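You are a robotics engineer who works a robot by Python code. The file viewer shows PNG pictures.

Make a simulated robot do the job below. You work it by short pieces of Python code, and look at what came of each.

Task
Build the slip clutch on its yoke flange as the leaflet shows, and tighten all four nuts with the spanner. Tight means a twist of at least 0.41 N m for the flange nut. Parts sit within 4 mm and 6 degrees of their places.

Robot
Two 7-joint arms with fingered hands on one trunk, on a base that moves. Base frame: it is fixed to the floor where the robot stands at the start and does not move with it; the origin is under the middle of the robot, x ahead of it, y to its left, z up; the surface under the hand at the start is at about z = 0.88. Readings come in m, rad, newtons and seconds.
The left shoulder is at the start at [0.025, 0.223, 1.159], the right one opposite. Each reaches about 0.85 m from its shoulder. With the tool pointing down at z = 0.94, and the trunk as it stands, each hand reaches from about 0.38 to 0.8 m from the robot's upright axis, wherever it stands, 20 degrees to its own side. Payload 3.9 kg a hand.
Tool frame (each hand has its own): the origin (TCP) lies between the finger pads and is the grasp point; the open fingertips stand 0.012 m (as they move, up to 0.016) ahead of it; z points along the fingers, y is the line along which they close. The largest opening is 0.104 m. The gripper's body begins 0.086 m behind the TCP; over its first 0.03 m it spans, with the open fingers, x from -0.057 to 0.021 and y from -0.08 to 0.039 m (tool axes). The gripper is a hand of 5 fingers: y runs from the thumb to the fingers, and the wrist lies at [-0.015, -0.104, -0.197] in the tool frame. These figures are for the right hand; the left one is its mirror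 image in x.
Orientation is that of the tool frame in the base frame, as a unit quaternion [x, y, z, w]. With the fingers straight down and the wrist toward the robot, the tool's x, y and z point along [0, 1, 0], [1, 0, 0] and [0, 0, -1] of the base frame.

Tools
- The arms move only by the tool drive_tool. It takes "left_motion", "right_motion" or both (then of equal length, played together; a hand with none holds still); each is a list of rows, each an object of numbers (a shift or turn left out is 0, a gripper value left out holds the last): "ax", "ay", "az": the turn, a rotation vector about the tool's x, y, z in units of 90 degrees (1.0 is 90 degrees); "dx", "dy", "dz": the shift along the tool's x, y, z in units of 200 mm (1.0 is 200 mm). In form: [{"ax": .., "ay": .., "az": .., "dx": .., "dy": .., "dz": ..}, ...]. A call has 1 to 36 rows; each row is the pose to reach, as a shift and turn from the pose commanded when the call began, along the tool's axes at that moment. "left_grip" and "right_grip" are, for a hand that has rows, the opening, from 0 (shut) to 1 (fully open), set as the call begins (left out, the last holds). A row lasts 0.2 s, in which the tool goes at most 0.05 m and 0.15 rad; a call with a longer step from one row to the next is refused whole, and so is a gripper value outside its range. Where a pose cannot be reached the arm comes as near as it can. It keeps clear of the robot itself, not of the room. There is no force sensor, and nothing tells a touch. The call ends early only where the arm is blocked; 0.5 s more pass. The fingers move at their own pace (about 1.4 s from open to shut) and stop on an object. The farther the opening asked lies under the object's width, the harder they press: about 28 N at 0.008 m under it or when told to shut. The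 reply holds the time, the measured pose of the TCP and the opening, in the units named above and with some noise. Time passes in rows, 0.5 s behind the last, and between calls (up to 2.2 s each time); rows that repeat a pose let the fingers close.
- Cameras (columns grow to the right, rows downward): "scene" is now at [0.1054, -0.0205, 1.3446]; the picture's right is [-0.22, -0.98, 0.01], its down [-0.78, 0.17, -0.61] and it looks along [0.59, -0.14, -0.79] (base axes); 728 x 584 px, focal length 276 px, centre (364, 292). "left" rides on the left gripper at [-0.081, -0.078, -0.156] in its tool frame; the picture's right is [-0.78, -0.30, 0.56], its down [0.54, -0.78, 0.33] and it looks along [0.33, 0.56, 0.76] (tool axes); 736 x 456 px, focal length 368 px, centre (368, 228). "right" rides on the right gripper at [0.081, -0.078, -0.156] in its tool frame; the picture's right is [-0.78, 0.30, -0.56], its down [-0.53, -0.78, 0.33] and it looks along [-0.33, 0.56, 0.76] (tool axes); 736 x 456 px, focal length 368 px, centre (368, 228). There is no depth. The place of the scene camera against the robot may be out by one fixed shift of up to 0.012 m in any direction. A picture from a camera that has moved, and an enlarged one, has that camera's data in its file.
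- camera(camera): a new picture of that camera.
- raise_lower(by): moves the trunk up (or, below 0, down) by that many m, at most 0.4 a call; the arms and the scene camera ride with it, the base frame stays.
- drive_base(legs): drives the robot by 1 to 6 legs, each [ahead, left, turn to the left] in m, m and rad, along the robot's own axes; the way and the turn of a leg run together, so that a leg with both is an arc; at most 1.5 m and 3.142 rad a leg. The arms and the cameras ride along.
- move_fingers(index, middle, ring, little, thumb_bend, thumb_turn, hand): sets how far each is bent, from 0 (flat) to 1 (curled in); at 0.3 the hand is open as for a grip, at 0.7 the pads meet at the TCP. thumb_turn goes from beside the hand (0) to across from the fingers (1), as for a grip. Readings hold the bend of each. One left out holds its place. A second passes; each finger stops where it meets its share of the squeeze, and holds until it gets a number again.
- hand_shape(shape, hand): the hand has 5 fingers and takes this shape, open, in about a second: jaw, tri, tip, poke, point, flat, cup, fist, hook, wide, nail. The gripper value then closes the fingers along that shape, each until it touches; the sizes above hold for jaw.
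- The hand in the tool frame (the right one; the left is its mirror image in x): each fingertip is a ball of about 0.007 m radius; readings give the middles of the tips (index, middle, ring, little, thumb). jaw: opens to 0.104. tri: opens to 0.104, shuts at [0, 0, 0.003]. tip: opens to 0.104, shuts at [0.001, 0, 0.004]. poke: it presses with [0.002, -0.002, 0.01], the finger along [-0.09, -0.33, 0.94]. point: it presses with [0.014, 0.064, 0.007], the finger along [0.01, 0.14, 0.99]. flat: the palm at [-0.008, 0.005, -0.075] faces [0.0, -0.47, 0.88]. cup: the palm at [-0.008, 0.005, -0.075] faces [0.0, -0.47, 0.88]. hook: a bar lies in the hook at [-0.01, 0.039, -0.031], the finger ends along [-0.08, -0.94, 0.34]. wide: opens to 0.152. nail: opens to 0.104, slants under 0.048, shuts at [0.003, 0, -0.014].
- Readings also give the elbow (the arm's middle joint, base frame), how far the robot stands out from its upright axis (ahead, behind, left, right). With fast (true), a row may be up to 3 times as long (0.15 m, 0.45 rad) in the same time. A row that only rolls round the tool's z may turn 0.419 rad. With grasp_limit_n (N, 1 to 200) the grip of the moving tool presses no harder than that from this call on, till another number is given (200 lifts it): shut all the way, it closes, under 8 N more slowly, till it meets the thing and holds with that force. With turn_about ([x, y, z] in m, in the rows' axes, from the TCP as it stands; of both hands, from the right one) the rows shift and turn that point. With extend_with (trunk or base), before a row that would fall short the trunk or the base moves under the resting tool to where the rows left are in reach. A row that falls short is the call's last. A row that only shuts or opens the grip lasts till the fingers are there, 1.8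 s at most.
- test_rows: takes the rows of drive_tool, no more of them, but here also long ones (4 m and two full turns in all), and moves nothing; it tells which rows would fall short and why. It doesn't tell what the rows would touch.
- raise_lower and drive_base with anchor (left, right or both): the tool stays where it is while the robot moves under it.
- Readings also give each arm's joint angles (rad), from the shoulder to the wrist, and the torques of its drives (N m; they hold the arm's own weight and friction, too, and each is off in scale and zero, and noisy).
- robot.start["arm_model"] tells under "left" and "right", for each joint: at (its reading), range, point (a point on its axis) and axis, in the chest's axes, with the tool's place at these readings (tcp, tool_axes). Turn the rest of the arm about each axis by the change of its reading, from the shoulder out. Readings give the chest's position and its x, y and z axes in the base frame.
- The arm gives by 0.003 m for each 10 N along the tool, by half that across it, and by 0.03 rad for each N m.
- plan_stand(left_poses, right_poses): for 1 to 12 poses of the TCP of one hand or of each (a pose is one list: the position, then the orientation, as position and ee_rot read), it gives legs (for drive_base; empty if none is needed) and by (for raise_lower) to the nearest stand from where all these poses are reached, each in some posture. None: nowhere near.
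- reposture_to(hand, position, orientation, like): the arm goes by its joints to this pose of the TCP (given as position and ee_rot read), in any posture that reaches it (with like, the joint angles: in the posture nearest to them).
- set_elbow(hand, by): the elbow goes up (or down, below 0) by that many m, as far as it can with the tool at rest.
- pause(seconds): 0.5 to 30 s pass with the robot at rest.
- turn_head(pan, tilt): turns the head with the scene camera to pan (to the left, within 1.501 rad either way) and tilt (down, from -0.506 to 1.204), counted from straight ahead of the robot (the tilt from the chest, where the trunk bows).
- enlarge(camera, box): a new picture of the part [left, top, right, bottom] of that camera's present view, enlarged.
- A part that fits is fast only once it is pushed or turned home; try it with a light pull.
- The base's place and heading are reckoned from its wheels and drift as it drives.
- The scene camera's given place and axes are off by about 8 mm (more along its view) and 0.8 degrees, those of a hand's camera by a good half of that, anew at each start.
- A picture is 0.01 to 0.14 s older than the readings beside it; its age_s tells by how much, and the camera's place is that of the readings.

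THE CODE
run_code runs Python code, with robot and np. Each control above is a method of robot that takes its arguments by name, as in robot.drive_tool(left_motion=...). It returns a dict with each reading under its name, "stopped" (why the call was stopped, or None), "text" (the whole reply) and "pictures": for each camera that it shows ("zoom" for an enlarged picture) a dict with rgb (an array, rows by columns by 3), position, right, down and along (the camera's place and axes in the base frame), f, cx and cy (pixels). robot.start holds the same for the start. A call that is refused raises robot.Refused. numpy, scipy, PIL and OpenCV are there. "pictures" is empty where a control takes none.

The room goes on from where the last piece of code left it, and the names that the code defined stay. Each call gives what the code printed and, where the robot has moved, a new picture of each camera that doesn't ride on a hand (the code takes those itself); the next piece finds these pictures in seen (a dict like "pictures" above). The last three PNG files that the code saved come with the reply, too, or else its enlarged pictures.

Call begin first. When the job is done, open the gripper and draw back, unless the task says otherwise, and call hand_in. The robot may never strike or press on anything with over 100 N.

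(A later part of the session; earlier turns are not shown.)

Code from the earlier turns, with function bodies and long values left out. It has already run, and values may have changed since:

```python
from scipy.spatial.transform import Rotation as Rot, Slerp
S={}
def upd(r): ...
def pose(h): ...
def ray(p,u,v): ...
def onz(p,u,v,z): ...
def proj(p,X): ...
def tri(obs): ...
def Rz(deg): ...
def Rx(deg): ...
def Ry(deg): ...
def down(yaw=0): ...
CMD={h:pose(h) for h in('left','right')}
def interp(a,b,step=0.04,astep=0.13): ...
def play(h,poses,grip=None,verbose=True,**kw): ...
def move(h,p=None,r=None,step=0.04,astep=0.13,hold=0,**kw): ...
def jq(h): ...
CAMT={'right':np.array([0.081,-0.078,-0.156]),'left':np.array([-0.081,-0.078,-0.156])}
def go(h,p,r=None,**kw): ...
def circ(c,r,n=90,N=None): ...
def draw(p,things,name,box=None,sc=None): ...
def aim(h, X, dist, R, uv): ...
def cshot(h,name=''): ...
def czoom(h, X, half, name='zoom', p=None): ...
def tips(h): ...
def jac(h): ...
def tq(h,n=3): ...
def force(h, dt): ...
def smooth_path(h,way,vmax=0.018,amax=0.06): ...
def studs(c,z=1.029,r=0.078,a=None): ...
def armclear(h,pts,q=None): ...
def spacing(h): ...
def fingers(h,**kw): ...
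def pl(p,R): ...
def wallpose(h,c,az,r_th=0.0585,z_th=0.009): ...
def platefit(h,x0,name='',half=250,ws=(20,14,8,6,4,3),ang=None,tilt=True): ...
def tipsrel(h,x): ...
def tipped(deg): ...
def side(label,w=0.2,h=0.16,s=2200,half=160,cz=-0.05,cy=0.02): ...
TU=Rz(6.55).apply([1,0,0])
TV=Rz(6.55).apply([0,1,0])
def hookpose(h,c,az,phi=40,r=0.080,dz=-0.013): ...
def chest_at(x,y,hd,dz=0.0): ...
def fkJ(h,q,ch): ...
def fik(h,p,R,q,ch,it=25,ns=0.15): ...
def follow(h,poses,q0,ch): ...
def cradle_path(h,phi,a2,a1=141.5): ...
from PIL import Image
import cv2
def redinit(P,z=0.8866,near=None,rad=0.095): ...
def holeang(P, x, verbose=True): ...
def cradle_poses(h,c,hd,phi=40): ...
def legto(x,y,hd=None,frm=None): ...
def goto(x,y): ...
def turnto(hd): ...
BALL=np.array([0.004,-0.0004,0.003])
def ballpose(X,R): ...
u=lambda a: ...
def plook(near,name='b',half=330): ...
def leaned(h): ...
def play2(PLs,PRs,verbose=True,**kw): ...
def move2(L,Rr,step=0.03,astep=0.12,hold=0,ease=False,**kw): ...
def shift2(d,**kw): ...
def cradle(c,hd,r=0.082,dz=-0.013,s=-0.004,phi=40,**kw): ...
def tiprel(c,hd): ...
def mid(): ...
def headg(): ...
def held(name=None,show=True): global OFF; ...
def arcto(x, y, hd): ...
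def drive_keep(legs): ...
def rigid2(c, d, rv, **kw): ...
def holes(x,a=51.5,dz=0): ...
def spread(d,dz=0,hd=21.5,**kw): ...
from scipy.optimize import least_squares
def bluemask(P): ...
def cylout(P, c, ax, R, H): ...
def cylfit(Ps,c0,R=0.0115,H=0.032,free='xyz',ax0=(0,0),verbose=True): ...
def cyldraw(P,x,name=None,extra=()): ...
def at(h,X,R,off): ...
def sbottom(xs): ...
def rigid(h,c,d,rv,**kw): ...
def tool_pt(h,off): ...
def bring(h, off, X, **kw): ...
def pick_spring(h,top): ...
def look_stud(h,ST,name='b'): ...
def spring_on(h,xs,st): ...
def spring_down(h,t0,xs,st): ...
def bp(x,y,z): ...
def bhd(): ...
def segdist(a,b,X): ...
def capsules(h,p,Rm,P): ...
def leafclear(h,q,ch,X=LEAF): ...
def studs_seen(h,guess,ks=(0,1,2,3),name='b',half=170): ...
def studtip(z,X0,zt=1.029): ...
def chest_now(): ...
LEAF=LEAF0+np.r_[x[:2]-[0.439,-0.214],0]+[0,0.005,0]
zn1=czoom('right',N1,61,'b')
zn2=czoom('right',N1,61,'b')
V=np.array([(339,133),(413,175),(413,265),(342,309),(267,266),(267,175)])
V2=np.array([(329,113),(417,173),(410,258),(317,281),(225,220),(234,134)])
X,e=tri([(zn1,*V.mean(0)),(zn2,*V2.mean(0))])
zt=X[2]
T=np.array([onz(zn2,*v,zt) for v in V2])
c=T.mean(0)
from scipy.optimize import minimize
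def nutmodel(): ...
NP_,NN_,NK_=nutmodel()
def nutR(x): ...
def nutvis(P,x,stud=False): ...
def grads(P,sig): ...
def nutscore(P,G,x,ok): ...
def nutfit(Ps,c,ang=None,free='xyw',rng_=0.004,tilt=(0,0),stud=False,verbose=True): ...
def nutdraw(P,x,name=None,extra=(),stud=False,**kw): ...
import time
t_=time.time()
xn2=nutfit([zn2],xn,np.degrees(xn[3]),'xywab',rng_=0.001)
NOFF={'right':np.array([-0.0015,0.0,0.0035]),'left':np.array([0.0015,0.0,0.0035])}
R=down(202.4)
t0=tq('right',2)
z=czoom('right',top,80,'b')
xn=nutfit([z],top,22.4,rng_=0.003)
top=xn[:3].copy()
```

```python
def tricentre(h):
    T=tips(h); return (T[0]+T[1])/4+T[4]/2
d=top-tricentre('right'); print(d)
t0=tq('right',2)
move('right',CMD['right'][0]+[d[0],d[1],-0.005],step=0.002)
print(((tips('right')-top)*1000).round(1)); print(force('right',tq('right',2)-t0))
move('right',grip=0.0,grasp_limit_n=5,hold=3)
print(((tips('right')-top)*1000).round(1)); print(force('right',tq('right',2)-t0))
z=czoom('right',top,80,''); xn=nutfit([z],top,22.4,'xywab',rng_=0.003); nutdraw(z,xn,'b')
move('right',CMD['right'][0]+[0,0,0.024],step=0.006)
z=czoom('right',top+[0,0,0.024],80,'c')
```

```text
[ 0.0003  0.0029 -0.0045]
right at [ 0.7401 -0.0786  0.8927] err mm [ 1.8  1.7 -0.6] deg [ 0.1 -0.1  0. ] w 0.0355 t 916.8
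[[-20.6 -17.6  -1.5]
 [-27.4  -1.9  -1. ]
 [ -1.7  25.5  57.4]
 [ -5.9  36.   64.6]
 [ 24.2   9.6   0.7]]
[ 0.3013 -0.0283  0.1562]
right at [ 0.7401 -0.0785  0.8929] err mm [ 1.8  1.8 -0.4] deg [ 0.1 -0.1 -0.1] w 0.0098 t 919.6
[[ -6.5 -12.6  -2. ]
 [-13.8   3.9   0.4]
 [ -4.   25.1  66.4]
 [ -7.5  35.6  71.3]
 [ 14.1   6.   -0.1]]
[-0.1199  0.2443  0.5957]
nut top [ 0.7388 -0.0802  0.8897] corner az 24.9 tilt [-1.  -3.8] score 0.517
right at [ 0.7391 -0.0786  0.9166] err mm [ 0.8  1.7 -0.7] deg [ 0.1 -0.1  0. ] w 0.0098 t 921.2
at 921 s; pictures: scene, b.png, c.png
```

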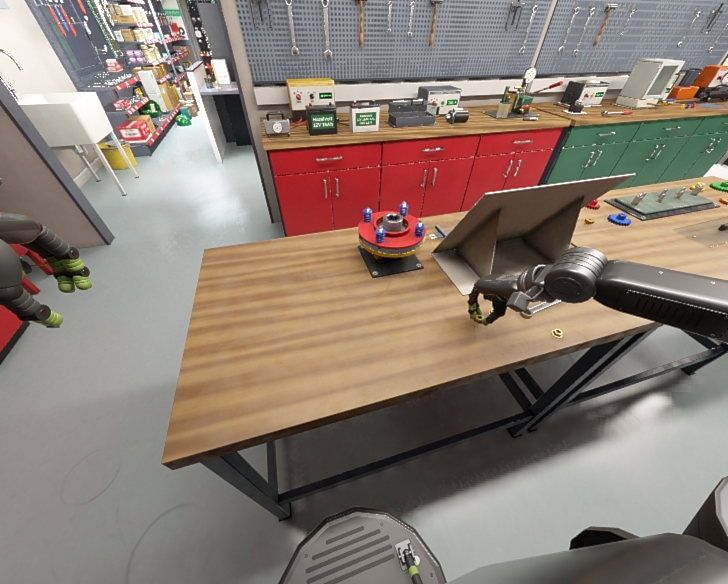

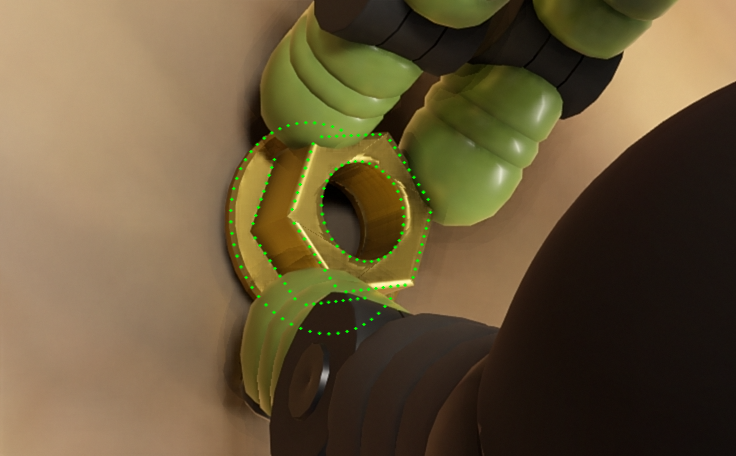

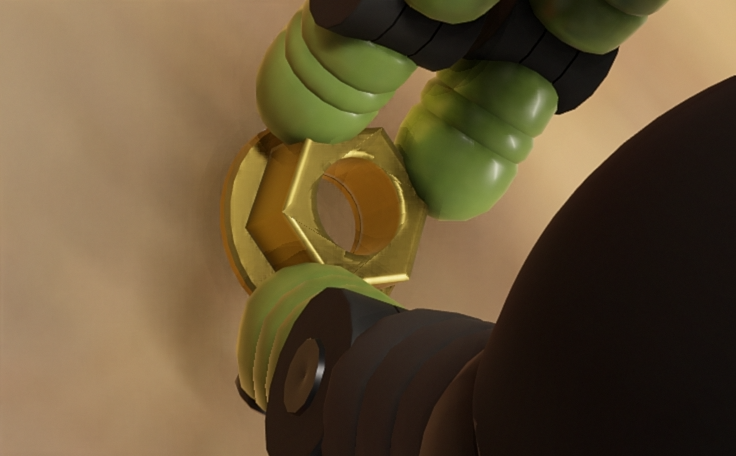

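```python
p,R_=pose('right'); NOH={'right':R_.inv().apply(np.r_[xn[:2],0.8897+0.0237]-p)}; print(NOH)
move('right',CMD['right'][0]+[0,0,0.10],step=0.015)
FCb=np.array([0.4435,-0.2255]); STU=studs(FCb); E=np.array([0.818,0.185,0])
def yawrange(h,X,ch,y0,q0,mgmin=0.12,cl=0.02,step=10):
    q,e,_=fik(h,X,down(y0),q0,ch,it=40)
    if e>0.002 or leafclear(h,q,ch,LEAF)<cl: return None
    out=[]
    for sg in (-1,1):
        qq=q; y=y0
        for i in range(20):
            mg,Qs=follow(h,[(X,down(y+sg*step))],qq,ch)
            if mg<mgmin or np.abs(Qs[0]-qq).max()>0.6 or leafclear(h,Qs[0],ch,LEAF)<cl: break
            qq=Qs[0]; y+=sg*step
        out.append(y)
    return out
t_=time.time()
for h,hds,ss in (('right',(190,210,230),(-0.75,-0.6,-0.45)),('left',(140,160,180),(-0.45,-0.3,-0.15))):
  for k in range(4):
    res=[]
    for s in ss:
        b=E+0.315*TU+s*TV
        for hd in hds:
            r_=yawrange(h,STU[k]+[0,0,0.003],chest_at(b[0],b[1],hd,0.0),160 if h=='right' else 130 if k<2 else 170,jq(h))
            if r_: res.append((r_[1]-r_[0],r_,s,hd))
    res.sort(reverse=True); print(h,'ABCD'[k],res[:4])
print(time.time()-t_)
```

```text
{'right': array([0.0014, 0.0009, 0.0032])}
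right at [ 0.7392 -0.0784  1.0165] err mm [ 0.9  1.9 -0.8] deg [ 0.1 -0.1  0. ] w 0.0055 t 923.1
right A [(160, [50, 210], -0.6, 230), (150, [50, 200], -0.75, 230), (110, [90, 200], -0.75, 210), (90, [110, 200], -0.75, 190)]
right B [(90, [110, 200], -0.75, 230), (40, [140, 180], -0.75, 210)]
right C [(140, [90, 230], -0.75, 230), (100, [130, 230], -0.6, 210), (90, [120, 210], -0.75, 210), (80, [110, 190], -0.6, 230)]
right D [(230, [50, 280], -0.75, 230), (160, [110, 270], -0.75, 210), (140, [110, 250], -0.6, 190), (140, [100, 240], -0.75, 190)]
left A [(90, [60, 150], -0.3, 140), (90, [60, 150], -0.45, 140), (80, [70, 150], -0.15, 140), (80, [70, 150], -0.3, 160)]
left B [(160, [100, 260], -0.3, 140), (150, [110, 260], -0.15, 140), (120, [110, 230], -0.45, 140), (110, [130, 240], -0.15, 160)]
left C [(160, [100, 260], -0.45, 140), (150, [100, 250], -0.3, 140), (130, [130, 260], -0.15, 140), (110, [150, 260], -0.15, 160)]
left D [(240, [90, 330], -0.15, 140), (190, [70, 260], -0.3, 160), (180, [50, 230], -0.45, 140), (170, [90, 260], -0.15, 160)]
15.69707703590393
at 923 s; pictures: scene
```

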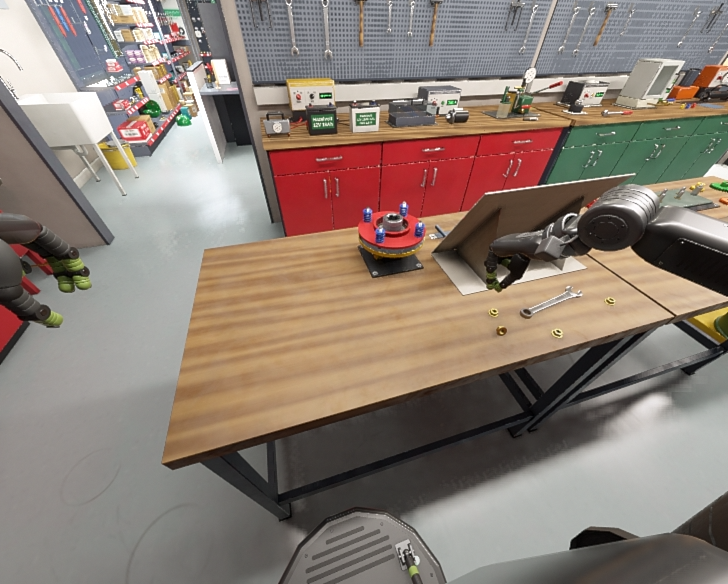

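```python
upd(robot.hand_shape(shape='tri',hand='right'))
N1=onz(seen['scene'],501,330,0.888); print(N1)
go('right',[N1[0]+0.005,N1[1]+0.0,0.98],down(190),grip=0.5)
P=cshot('right','c'); z=czoom('right',N1,90,'b')
zs=robot.enlarge(camera='scene',box=[455,280,575,376])['pictures']['zoom']; Image.fromarray(zs['rgb']).save('a.png')
```

```text
[ 0.762  -0.0172  0.888 ]
right at [ 0.768  -0.0156  0.9794] err mm [ 1.   1.6 -0.6] deg [-0.1 -0.1  0.1] w 0.0577 t 925.9
at 926 s; pictures: scene, c.png, b.png, a.png
```

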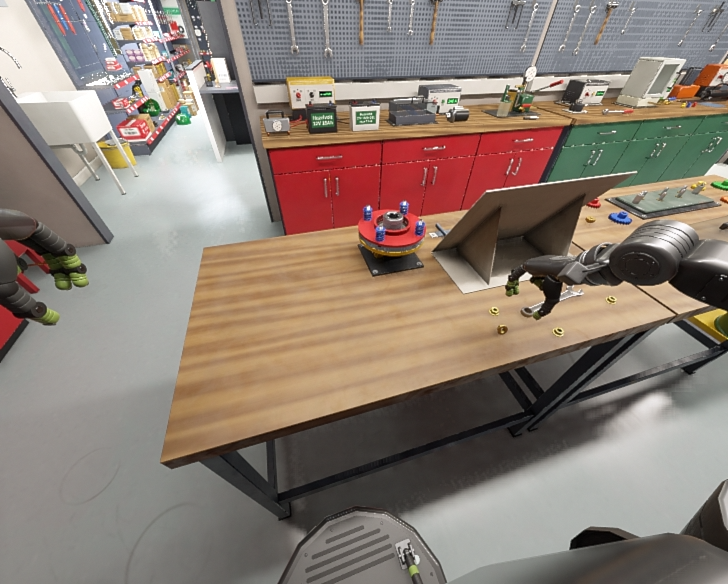

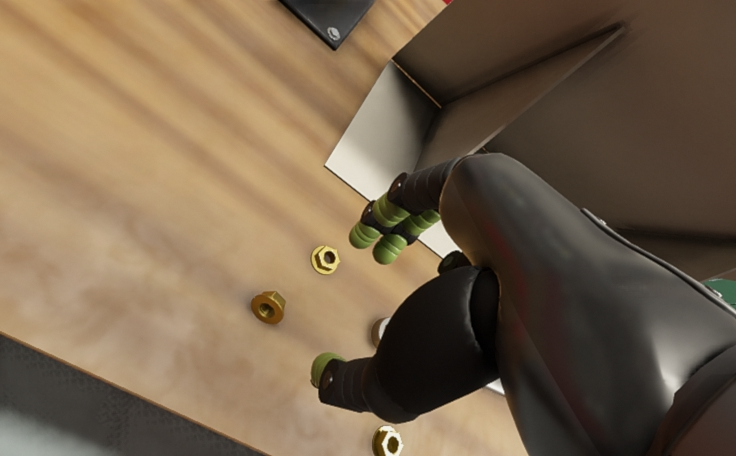

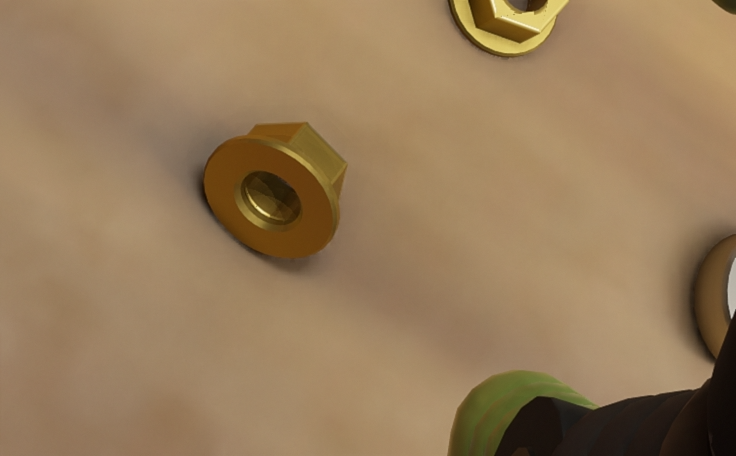

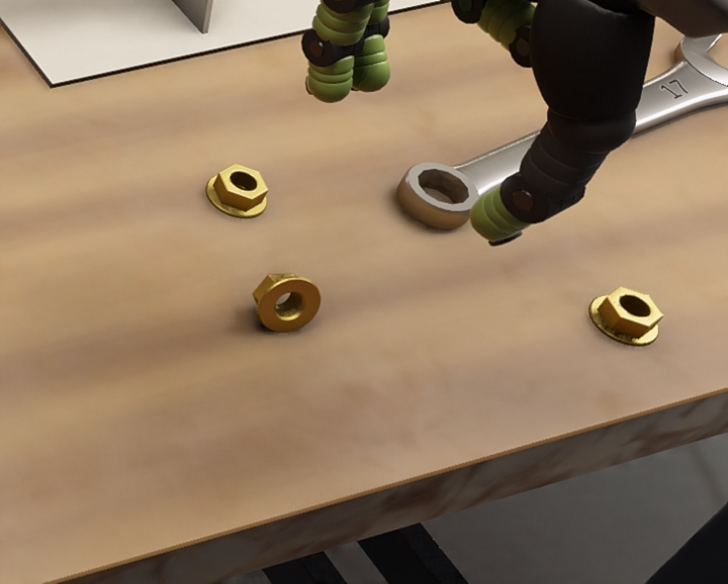

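```python
rim=np.array([(204,180),(210,158),(228,142),(255,137),(285,145),(312,165),(330,192),(336,218),(330,242),(312,256),(288,259),(258,250),(230,230),(212,205)])
def f(v):
    az,el=v[2:4]; n=np.array([np.cos(el)*np.cos(az),np.cos(el)*np.sin(az),np.sin(el)]); c=np.r_[v[:2],0.880+0.0118*np.cos(el)+0.002*np.sin(el)]
    out=[]
    for q in rim:
        o,d=ray(z,*q); X=o+d*((c-o)@n)/(d@n); out.append(np.linalg.norm(X-c)-0.0117)
    return np.array(out)*1000
for az0 in (-0.5,0.0,0.5):
    s=least_squares(f,[N1[0],N1[1]-0.01,az0,0.35]); print(s.x[:2],np.degrees(s.x[2:]),np.abs(s.fun).max())
print(z['position'])
```

```text
[ 0.7698 -0.0345] [-8.4556 23.4438] 0.34974805051455826
[ 0.7698 -0.0345] [-8.4556 23.4438] 0.34974751479865257
[ 0.7698 -0.0345] [-8.4556 23.4438] 0.3497482667615577
[ 0.8514 -0.0791  1.1324]
at 926 s; pictures: none, as the robot has not moved
```

```python
upd(robot.hand_shape(shape='poke',hand='right'))
R=down(175); dirn=u(-8.5); c=np.array([0.7698,-0.0345,0.9045])
b0=c-0.022*dirn
go('right',ballpose(b0+[0,0,0.025],R),R)
bring('right',BALL,b0,step=0.008)
print(tips('right')[0]); z=czoom('right',c-[0,0,0.01],90,'b')
d=b0-tips('right')[0]; print(d)
move('right',CMD['right'][0]+d+0.030*dirn,step=0.003)
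upd(robot.pause(seconds=0.5))
z=czoom('right',c-[0,0,0.01],110,'c')
```

```text
right at [ 0.7491 -0.0259  0.9308] err mm [ 1.1  1.3 -1.7] deg [-0.2  0.3  0.1] w 0.0 t 928.6
right at [ 0.7483 -0.026   0.9081] err mm [ 1.4  2.5 -1.1] deg [-0.2  0.1  0.2] w 0.0 t 929.6
[ 0.7483 -0.0285  0.905 ]
[-0.0002 -0.0027 -0.0005]
right at [ 0.777  -0.0342  0.9096] err mm [0.7 1.5 0.9] deg [-0.2  0.3  0.2] w 0.0 t 932.9
at 933 s; pictures: scene, b.png, c.png
```

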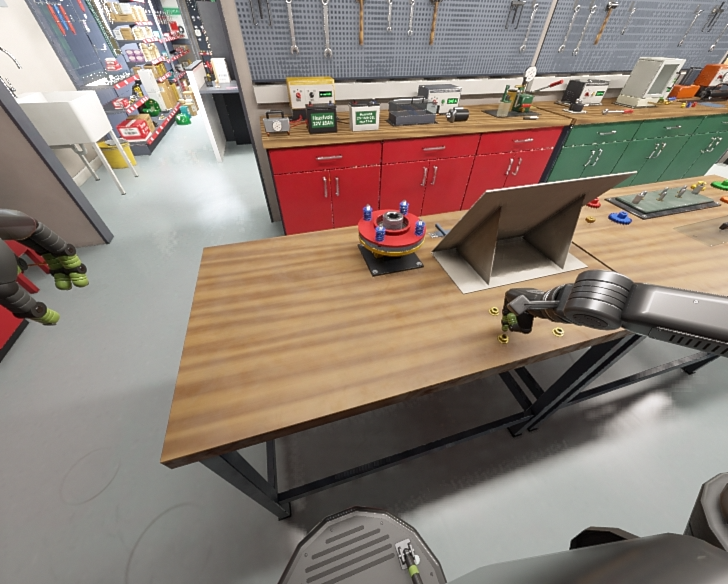

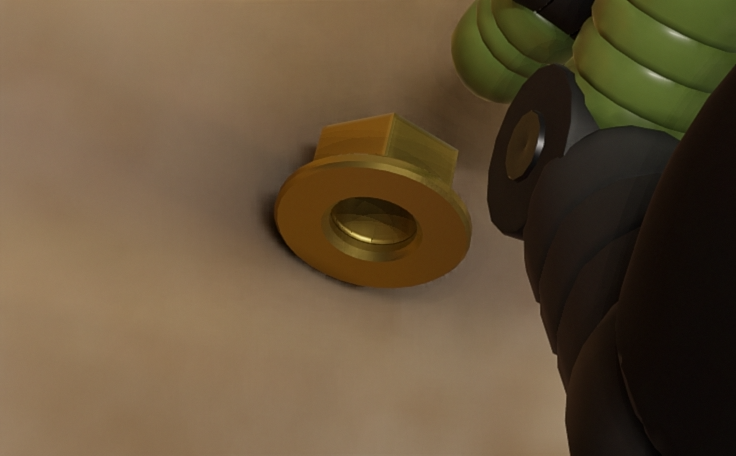

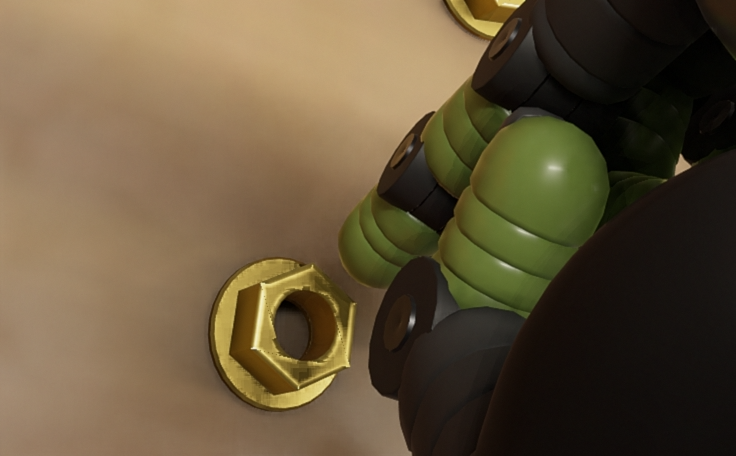

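```python
N1=onz(z,305,325,0.8897); xn=nutfit([z],N1); N1=xn[:3].copy()
move('right',CMD['right'][0]+[0,-0.06,0.08],step=0.02)
upd(robot.hand_shape(shape='nail',hand='right'))
def tipstool(h):
    p,R_=pose(h); return R_.inv().apply(tips(h)-p)
ims=[]
for g in (0.46,0.33,0.23,0.16):
    move('right',grip=g,hold=1); print(g,S['right_width'],(tipstool('right')[[0,1,4]]*1000).round(1).tolist(),S['right_bend'])
    if g in (0.33,0.16):
        uu=proj(seen['scene'],pose('right')[0]); ims.append(robot.enlarge(camera='scene',box=[int(uu[0]-60),int(uu[1]-58),int(uu[0]+60),int(uu[1]+38)])['pictures']['zoom']['rgb'])
        zz_=czoom('right',pose('right')[0],150,'c' if g==0.16 else 'b')
Image.fromarray(np.hstack(ims)).save('a.png')
```

```text
nut top [ 0.7868 -0.0375  0.8897] corner az 13.0 tilt [0. 0.] score 0.637
right at [ 0.7768 -0.0942  0.9888] err mm [0.5 1.5 0.1] deg [-0.2  0.3  0.2] w 0.0 t 935.0
right at [ 0.7768 -0.0939  0.9891] err mm [0.5 1.8 0.4] deg [-0.2  0.3  0.2] w 0.0416 t 937.9
0.46 0.0416 [[0.5, 28.2, -13.4], [-9.2, -4.4, -49.5], [1.2, -28.9, -13.6]] [0.63, 0.95, 0.97, 0.98, 0.4, 1.0]
right at [ 0.7768 -0.0939  0.9891] err mm [0.5 1.8 0.4] deg [-0.2  0.3  0.2] w 0.0347 t 939.3
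0.33 0.0347 [[3.4, 25.0, -14.0], [-9.8, -3.7, -48.6], [0.9, -25.0, -15.1]] [0.68, 0.93, 0.95, 0.96, 0.48, 1.0]
right at [ 0.7768 -0.0939  0.9891] err mm [0.5 1.8 0.4] deg [-0.2  0.3  0.2] w 0.0238 t 940.6
0.23 0.0238 [[2.6, 19.0, -13.6], [-9.2, -3.1, -47.1], [2.4, -19.9, -15.0]] [0.72, 0.93, 0.95, 0.96, 0.5, 1.0]
right at [ 0.7768 -0.0938  0.9891] err mm [0.5 1.9 0.4] deg [-0.2  0.3  0.2] w 0.0166 t 942.0
0.16 0.0166 [[2.6, 15.7, -14.1], [-9.2, -4.1, -47.6], [2.9, -16.3, -15.8]] [0.73, 0.93, 0.95, 0.96, 0.5, 1.0]
at 942 s; pictures: scene, b.png, c.png, a.png
```

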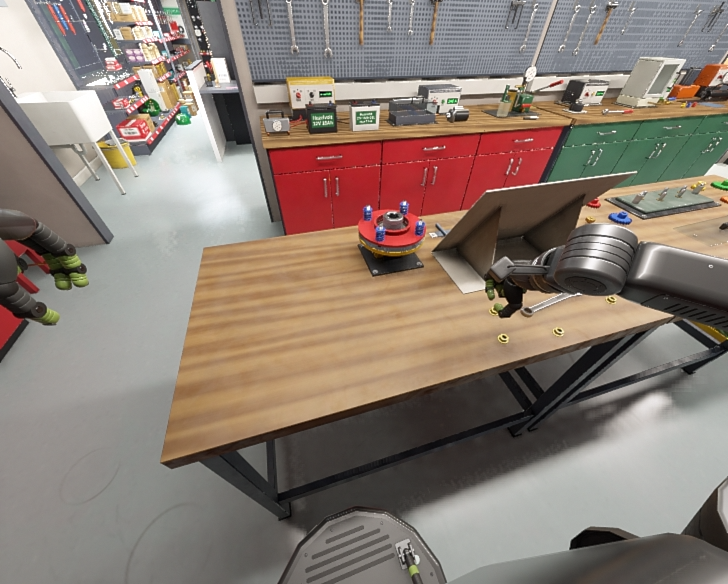

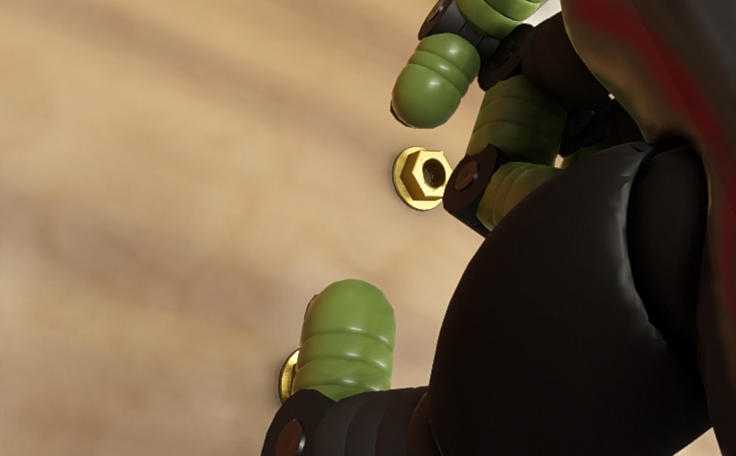

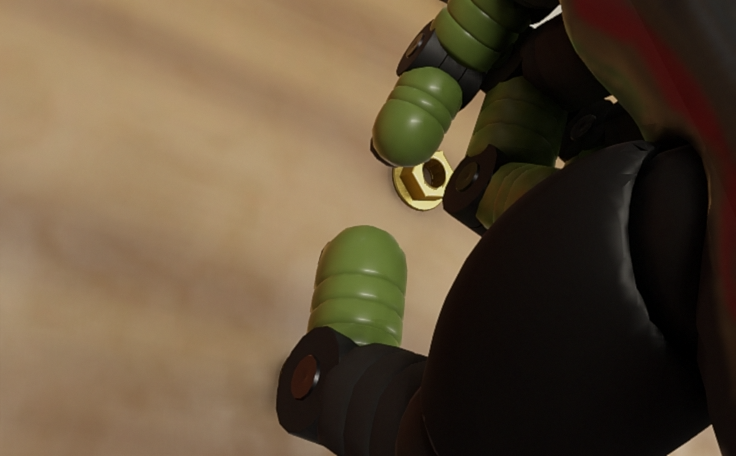

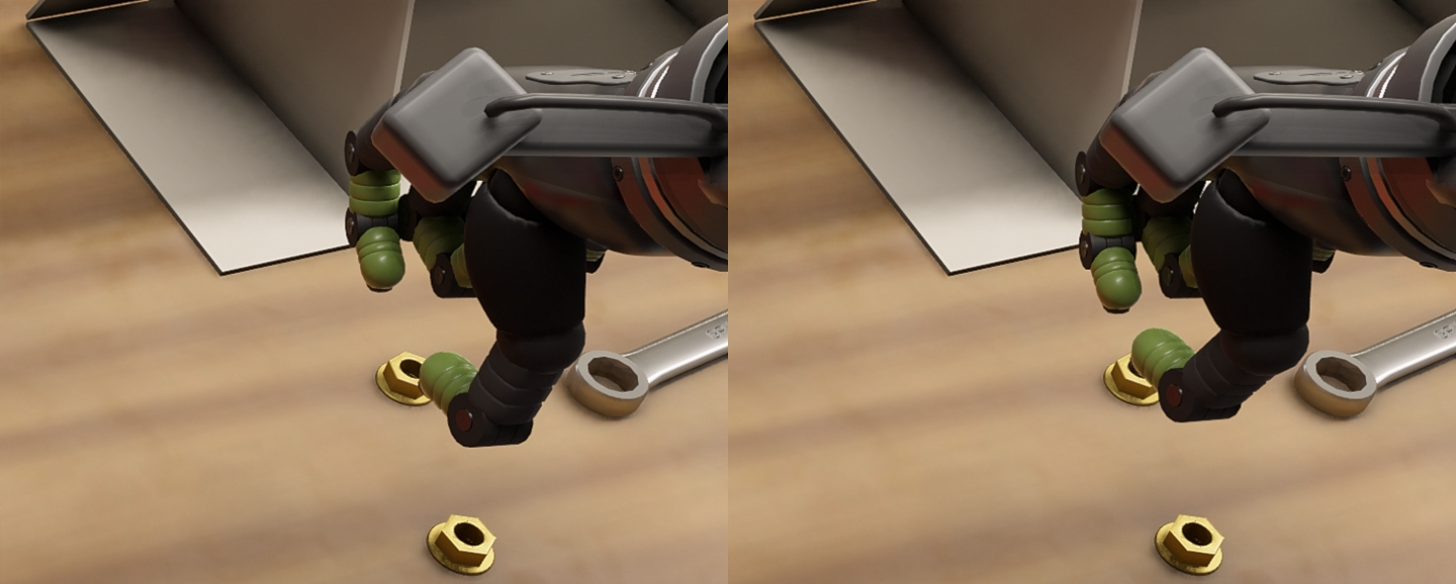

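```python
NL={'right':np.array([0.0027,0,-0.0148]),'left':np.array([-0.0027,0,-0.0148])}  # middle between the tips
def pinchmid(h):
    T=tips(h); return (T[0]+T[4])/2
R=down(163)
go('right',at('right',N1+[0,0,0.025],R,NL['right']),R,grip=0.33)
z=czoom('right',N1,62,''); xn=nutfit([z],N1,13,rng_=0.003); N1=xn[:3].copy()
move('right',CMD['right'][0]+np.r_[N1[:2],0.894]-pinchmid('right'),step=0.006)
z=czoom('right',N1,90,'b'); xn=nutfit([z],N1,13,rng_=0.003); N1=xn[:3].copy()
print(((tips('right')[[0,4]]-N1)*1000).round(1))
t0=tq('right',3)
d=N1-pinchmid('right'); d[2]=-0.003
for i in range(5):
    move('right',CMD['right'][0]+d,verbose=False); d=np.array([0,0,-0.0012])
    F=force('right',tq('right',2)-t0); print(CMD['right'][0][2].round(4),((tips('right')[[0,4]]-N1)*1000).round(1).tolist(),(tipstool('right')[[0,4],2]*1000).round(1),F.round(1))
    if F[2]>1.5: break
z=czoom('right',N1,90,'c')
```

```text
right at [ 0.787  -0.0337  0.8981] err mm [-0.6  1.2 -1.8] deg [0.  0.  0.2] w 0.0338 t 943.1
nut top [ 0.786  -0.0393  0.8897] corner az 11.9 tilt [0. 0.] score 0.628
right at [ 0.7865 -0.0373  0.8805] err mm [ 0.1  1.  -0.8] deg [0.1 0.1 0.2] w 0.0341 t 944.3
nut top [ 0.7869 -0.0385  0.8897] corner az 13.1 tilt [0. 0.] score 0.556
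[[-23.8   6.1   4.9]
 [ 23.4  -8.2   5.8]]
0.8782 [[-22.7, 7.7, 1.8], [24.5, -6.6, 2.7]] [-14.1 -15. ] [0.2 0.1 0.5]
0.8771 [[-22.9, 6.1, 0.6], [24.3, -8.2, 1.5]] [-14.1 -15. ] [-0.2  0.2  0.1]
0.8759 [[-24.0, 6.8, 0.3], [23.2, -7.5, 1.2]] [-14.1 -15. ] [-0.2 -0.1  0.8]
0.8747 [[-24.0, 8.1, -1.0], [23.2, -6.2, -0.1]] [-14.1 -15. ] [ 0.  -0.2  1.2]
0.8735 [[-22.2, 6.7, -2.6], [25.0, -7.6, -1.7]] [-14.1 -15. ] [-0.3  0.1  0.5]
at 950 s; pictures: scene, b.png, c.png
```

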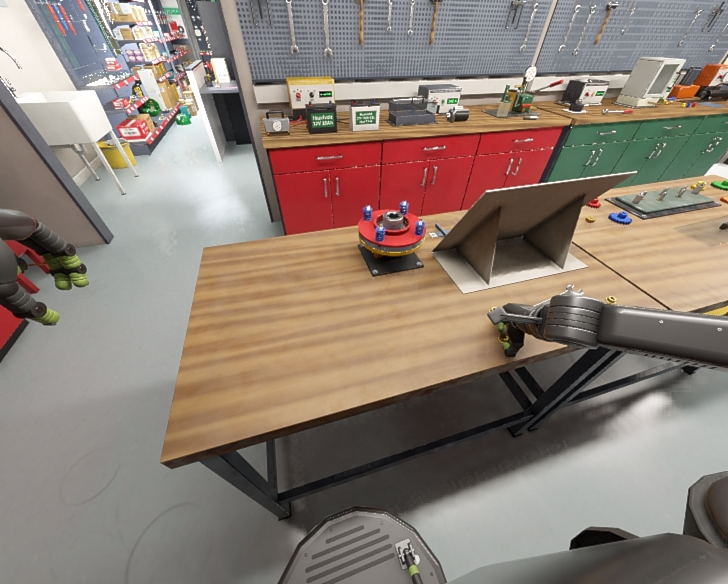

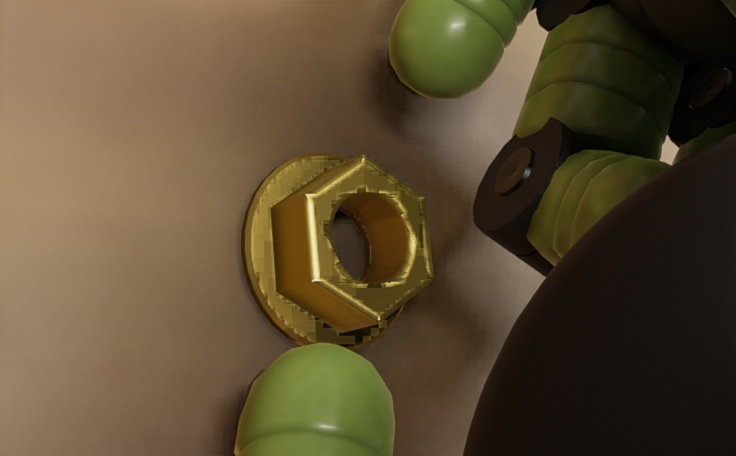

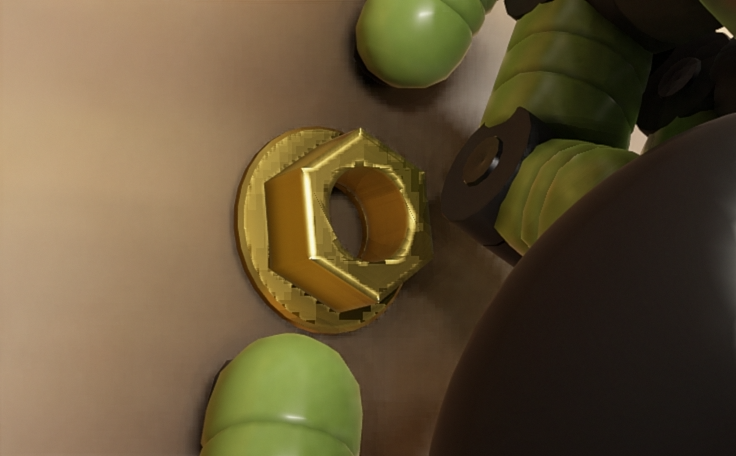

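```python
for i in range(5):
    move('right',CMD['right'][0]+[0,0,-0.001],verbose=False)
    F=force('right',tq('right',2)-t0); print(CMD['right'][0][2].round(4),((tips('right')[[0,4]]-N1)*1000).round(1).tolist(),(tipstool('right')[[0,4],2]*1000).round(1),F.round(1))
    if F[2]>2.0: break
z=czoom('right',N1,90,'c')
uu=proj(seen['scene'],N1); Image.fromarray(robot.enlarge(camera='scene',box=[int(uu[0]-60),int(uu[1]-58),int(uu[0]+60),int(uu[1]+38)])['pictures']['zoom']['rgb']).save('a.png')
```

```text
0.8725 [[-24.1, 6.3, -2.7], [23.1, -8.0, -1.8]] [-14.1 -15. ] [-0.9 -0.2  1.4]
0.8715 [[-23.5, 6.2, -2.5], [23.6, -8.2, -1.8]] [-14.1 -15. ] [-2.2 -0.5  2.8]
at 952 s; pictures: scene, c.png, a.png
```

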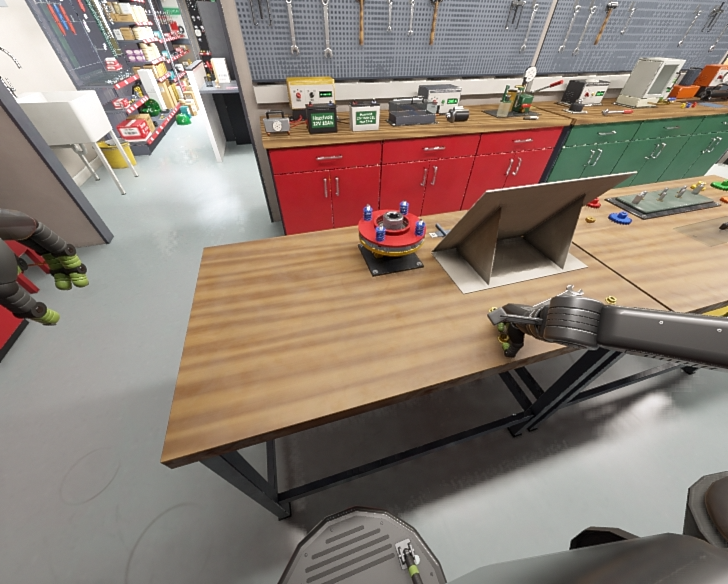

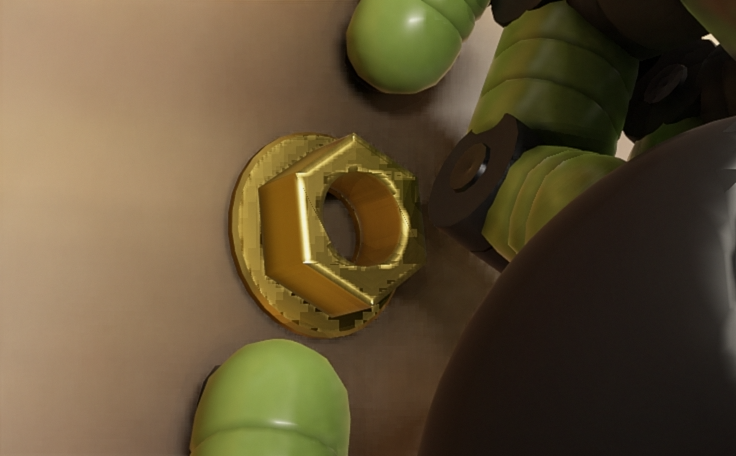

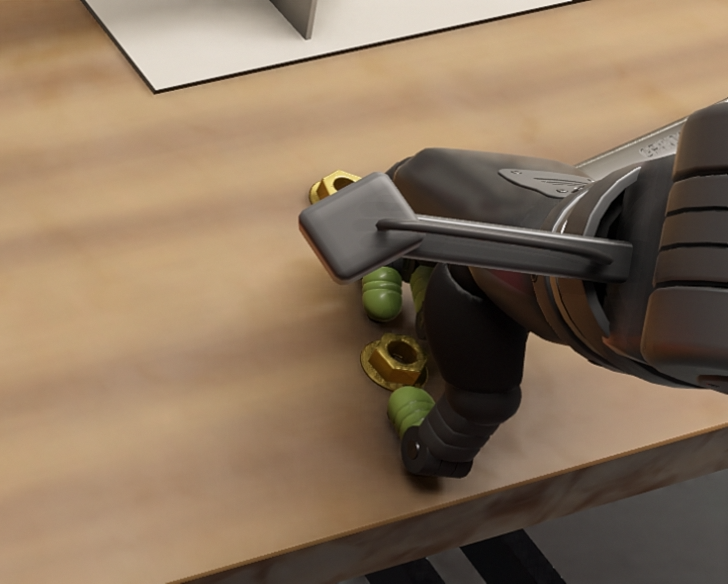

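```python
move('right',grip=0.0,grasp_limit_n=5,hold=2)
print(((tips('right')[[0,4]]-N1)*1000).round(1).tolist(),(tipstool('right')[[0,4]]*1000).round(1).tolist())
ims=[]
def ncrop(h,half=70):
    return czoom(h,pinchmid(h),half,'')
z=ncrop('right'); ims.append(z['rgb'])
move('right',CMD['right'][0]+[0,0,0.016],step=0.008)
z=ncrop('right'); ims.append(z['rgb']); print(S['right_width'])
for i in range(2):
    upd(robot.pause(seconds=3)); z=ncrop('right'); ims.append(z['rgb']); print(S['right_width'],(tipstool('right')[[0,4]]*1000).round(1).tolist())
Image.fromarray(np.vstack([np.hstack(ims[:2]),np.hstack(ims[2:])])).save('b.png')
```

```text
right at [ 0.7862 -0.0358  0.8734] err mm [-0.3  1.6  1.9] deg [0.  0.2 0. ] w 0.0181 t 953.7
[[-17.5, 4.8, -2.3], [16.0, -5.5, -1.2]] [[3.0, 16.7, -14.0], [3.0, -18.3, -15.1]]
right at [ 0.7867 -0.036   0.8881] err mm [0.2 1.4 0.6] deg [ 0.1 -0.2  0.2] w 0.0179 t 954.8
0.0179
0.0179 [[3.4, 15.6, -13.0], [3.0, -18.3, -15.1]]
0.0179 [[3.4, 15.6, -13.0], [3.0, -18.3, -15.1]]
at 961 s; pictures: scene, b.png
```

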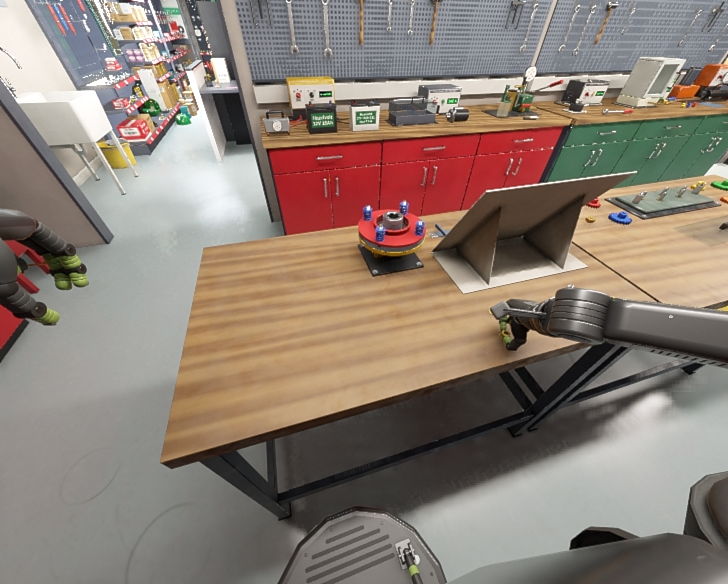

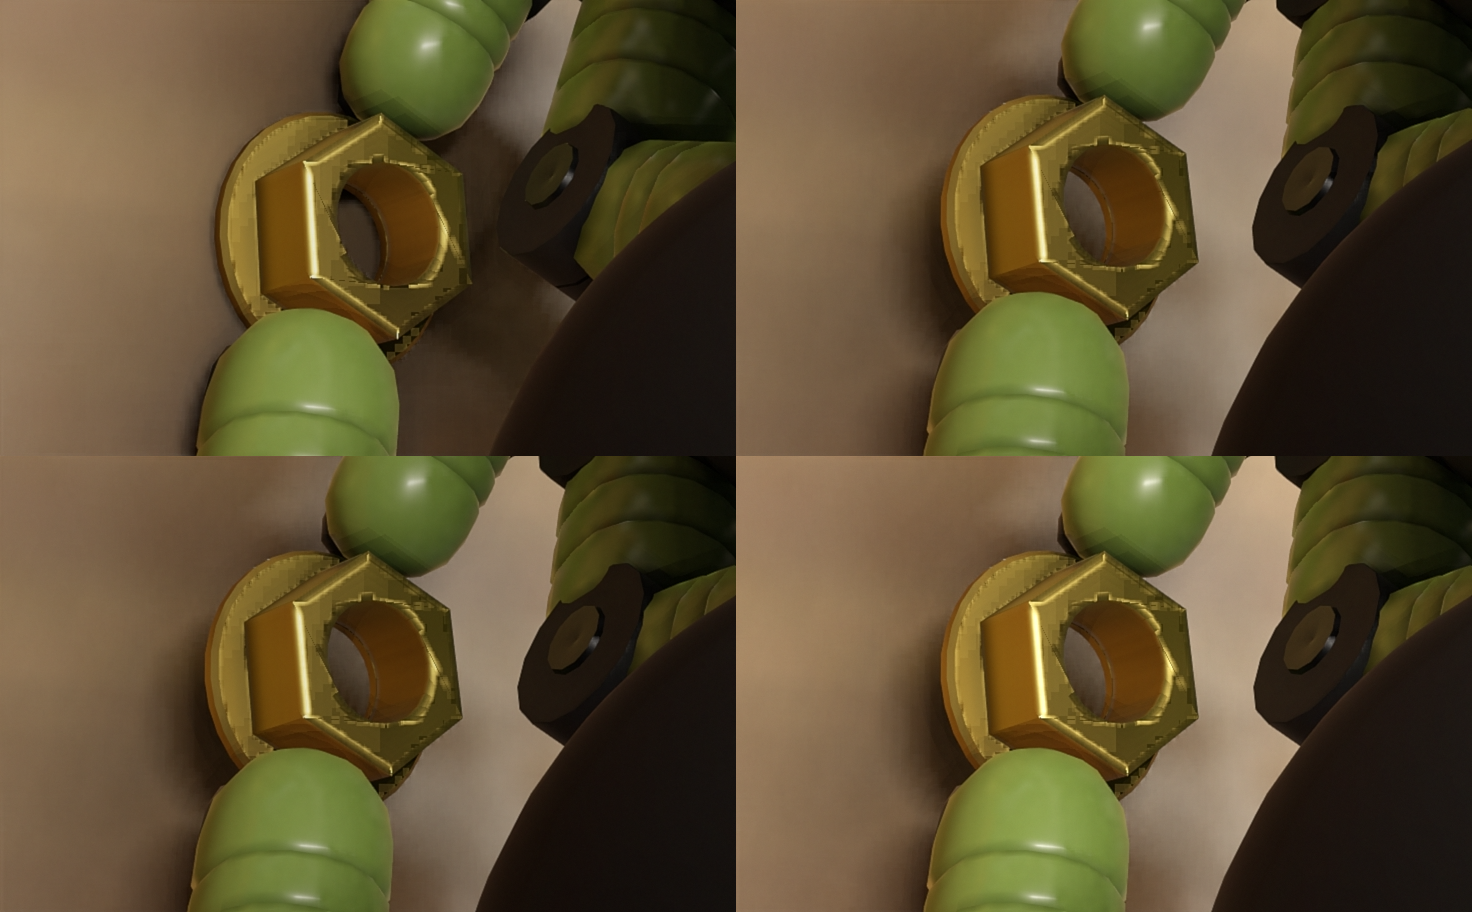

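```python
def nut_in_hand(h,name='b',free='xywab',ang=None,half=70,rng_=0.002):
    p,R_=pose(h); c=p+R_.apply(NOH[h]); z=czoom(h,c-[0,0,0.003],half,'')
    x=nutfit([z],c,ang,free,rng_=rng_); nutdraw(z,x,name); print('  in tool mm',(R_.inv().apply(x[:3]-p)*1000).round(1),'w',S[h+'_width']); return x,z
NOH['right']=np.array([0.003,-0.001,-0.0165])
xn,z=nut_in_hand('right','c')
p,R_=pose('right'); NOH['right']=R_.inv().apply(xn[:3]-p)
R=down(200)
play('right',smooth_path('right',[([0.74,-0.12,0.90],down(170)),([0.64,-0.25,0.92],down(185)),([0.62,-0.265,1.045],R),([0.535,-0.262,1.045],R)],vmax=0.012))
xn,z=nut_in_hand('right','b')
P=cshot('right','a')
```

```text
nut top [ 0.7855 -0.0397  0.9045] corner az 12.2 tilt [-1.2 -0.2] score 0.545
  in tool mm [  3.9   0.  -16.5] w 0.0179
right at [ 0.5359 -0.2616  1.0446] err mm [ 0.9  0.4 -0.4] deg [ 0.3 -0.   0. ] w 0.0168 t 970.5
nut top [ 0.5371 -0.2636  1.0611] corner az 47.0 tilt [-0.2  3.1] score 0.542
  in tool mm [  2.2  -0.5 -16.5] w 0.0168
at 970 s; pictures: scene, c.png, b.png, a.png
```

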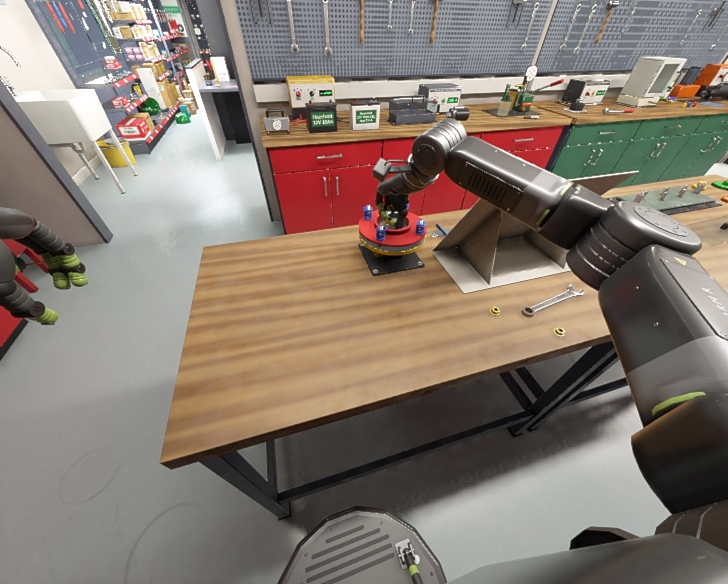

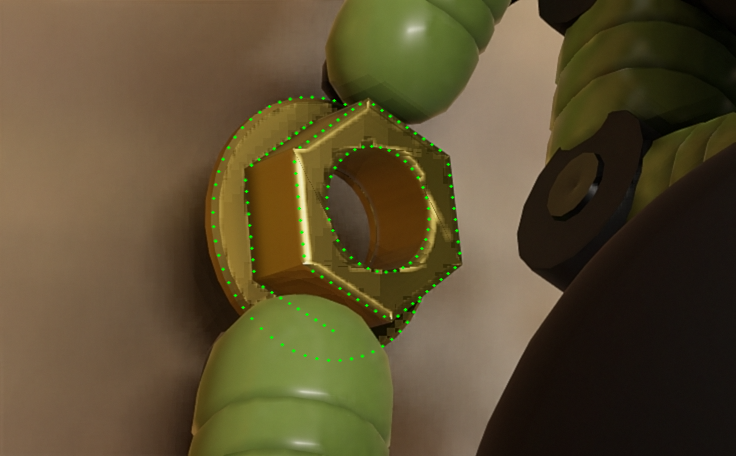

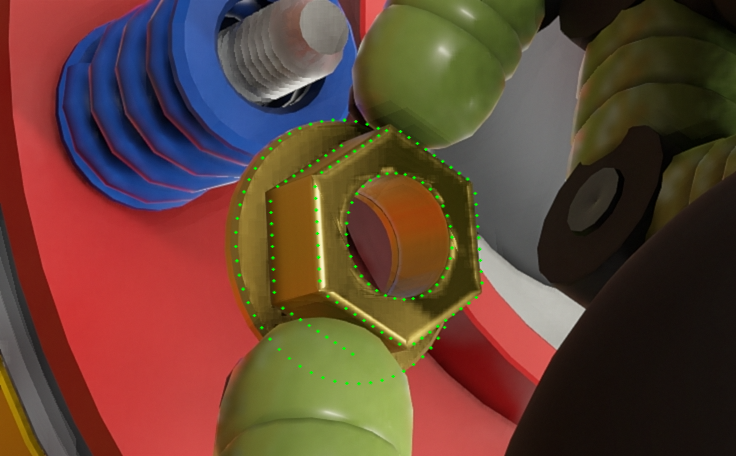

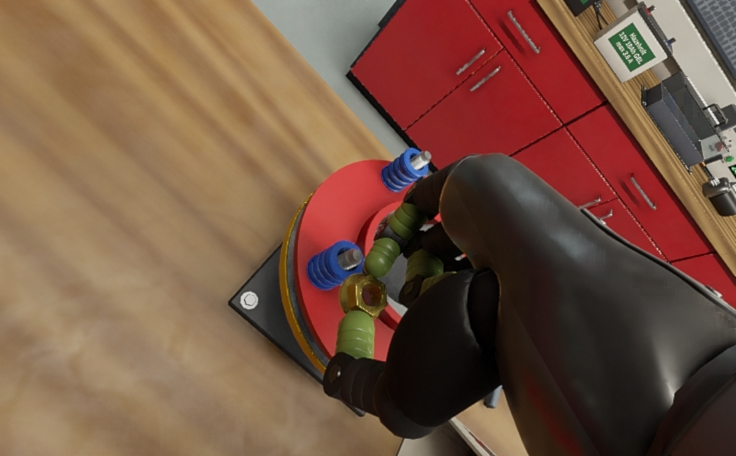

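```python
SD=studtip(z,np.array([0.505,-0.2735,1.029])); print(SD)
ch=chest_now()
def wit(h,X,dist,az,tilt,uv,pitch=0):
    sg=-1 if h=='left' else 1
    R=Rz(az)*Ry(pitch)*Rx(sg*tilt)*down(0); p,R=aim(h,X,dist,R,uv); cam=p+R.apply(CAMT[h]); v=X-cam
    return p,R,cam,np.degrees(np.arcsin(-v[2]/np.linalg.norm(v))),np.degrees(np.arctan2(v[1],v[0]))
for az in (188,165):
  for tilt in (30,45,60):
    for uv in ((600,230),(600,100),(500,80),(620,350)):
        p,R_,cam,el,vaz=wit('left',SD,0.30,az,tilt,uv)
        mg,Qs=follow('left',interp(CMD['left'],(p,R_),0.05,0.2),jq('left'),ch)
        print(az,tilt,uv,'tcp',p.round(3),'cam',cam.round(3),'el',round(el),'az',round(vaz),'mg',round(mg,2))
```

```text
[ 0.5061 -0.2749  1.029 ]
188 30 (600, 230) tcp [ 0.544 -0.439  1.078] cam [ 0.623 -0.436  1.253] el 48 az 126 mg 0.45
188 30 (600, 100) tcp [ 0.609 -0.449  1.021] cam [ 0.687 -0.446  1.196] el 34 az 137 mg 0.42
188 30 (500, 80) tcp [ 0.648 -0.395  1.02 ] cam [ 0.726 -0.392  1.196] el 34 az 152 mg 0.39
188 30 (620, 350) tcp [ 0.472 -0.428  1.109] cam [ 0.55  -0.425  1.285] el 59 az 106 mg -1
188 45 (600, 230) tcp [ 0.545 -0.446  1.033] cam [ 0.63  -0.488  1.2  ] el 35 az 120 mg 0.44
188 45 (600, 100) tcp [ 0.608 -0.44   0.973] cam [ 0.692 -0.482  1.14 ] el 22 az 132 mg 0.41
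188 45 (500, 80) tcp [ 0.647 -0.388  0.984] cam [ 0.731 -0.43   1.152] el 24 az 145 mg 0.39
188 45 (620, 350) tcp [ 0.474 -0.444  1.069] cam [ 0.559 -0.485  1.236] el 44 az 104 mg 0.31
188 60 (600, 230) tcp [ 0.544 -0.441  0.987] cam [ 0.635 -0.524  1.135] el 21 az 117 mg 0.43
188 60 (600, 100) tcp [ 0.605 -0.42   0.928] cam [ 0.695 -0.503  1.077] el 9 az 130 mg 0.4
188 60 (500, 80) tcp [ 0.645 -0.373  0.952] cam [ 0.735 -0.455  1.1  ] el 14 az 142 mg 0.38
188 60 (620, 350) tcp [ 0.475 -0.448  1.025] cam [ 0.565 -0.531  1.173] el 29 az 103 mg 0.35
165 30 (600, 230) tcp [ 0.477 -0.441  1.078] cam [ 0.55  -0.469  1.253] el 48 az 103 mg -1
165 30 (600, 100) tcp [ 0.533 -0.475  1.021] cam [ 0.606 -0.503  1.196] el 34 az 114 mg 0.44
165 30 (500, 80) tcp [ 0.589 -0.441  1.02 ] cam [ 0.663 -0.469  1.196] el 34 az 129 mg 0.43
165 30 (620, 350) tcp [ 0.415 -0.403  1.109] cam [ 0.488 -0.43   1.285] el 59 az 83 mg -1
165 45 (600, 230) tcp [ 0.475 -0.448  1.033] cam [ 0.537 -0.519  1.2  ] el 35 az 97 mg -1
165 45 (600, 100) tcp [ 0.535 -0.467  0.973] cam [ 0.597 -0.538  1.14 ] el 22 az 109 mg 0.09
165 45 (500, 80) tcp [ 0.591 -0.434  0.984] cam [ 0.653 -0.506  1.152] el 24 az 122 mg 0.43
165 45 (620, 350) tcp [ 0.411 -0.418  1.069] cam [ 0.472 -0.489  1.236] el 44 az 81 mg -1
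165 60 (600, 230) tcp [ 0.476 -0.443  0.987] cam [ 0.527 -0.555  1.135] el 21 az 94 mg -1
165 60 (600, 100) tcp [ 0.54  -0.447  0.928] cam [ 0.591 -0.559  1.077] el 9 az 107 mg -1
165 60 (500, 80) tcp [ 0.595 -0.419  0.952] cam [ 0.646 -0.53   1.1  ] el 14 az 119 mg 0.43
165 60 (620, 350) tcp [ 0.41  -0.422  1.025] cam [ 0.46  -0.534  1.173] el 29 az 80 mg -1
at 970 s; pictures: none, as the robot has not moved
```

```python
upd(robot.hand_shape(shape='fist',hand='left'))
p,R_,cam,el,vaz=wit('left',SD,0.30,188,62,(610,220))
go('left',p+[0.06,-0.06,0.06],R_); go('left',p,R_)
xn,z=nut_in_hand('right','c'); SD=studtip(z,SD); print(SD)
zl=czoom('left',SD+[0.012,0.004,0.012],65,'b')
P=cshot('left','a')
```

```text
left at [ 0.6057 -0.5025  1.0314] err mm [-0.9 -0.9 -1.5] deg [-0.1  0.  -0. ] w 0.0958 t 974.5
left at [ 0.5446 -0.4426  0.9727] err mm [-2.  -1.  -0.2] deg [-0.1 -0.1  0.2] w 0.0958 t 976.3
Traceback (most recent call last):
  File "code181", line 2, in nut_in_hand
    p,R_=pose(h); c=p+R_.apply(NOH[h]); z=czoom(h,c-[0,0,0.003],half,'')
                                          ~~~~~^^^^^^^^^^^^^^^^^^^^^^^^^
  File "code24", line 11, in czoom
    p=p or cshot(h); u=proj(p,X); H,W=p['rgb'].shape[:2]; hh=half*H/W
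           ~~~~~^^^
  File "code24", line 8, in cshot
    p=shot(h,name); PICS.pop(); q=corr(p,CAL[h]); return q
  File "code13", line 15, in shot
    p=cam(h,name); p=dict(p); p['h']=h; p['cmd']=CMD[h] if h in CMD else None; p['meas']=pose(h) if h in CMD else None; p['S']=dict(S); PICS.append(p); return p
TypeError: 'numpy.ndarray' object is not callable
at 976 s; pictures: scene
```

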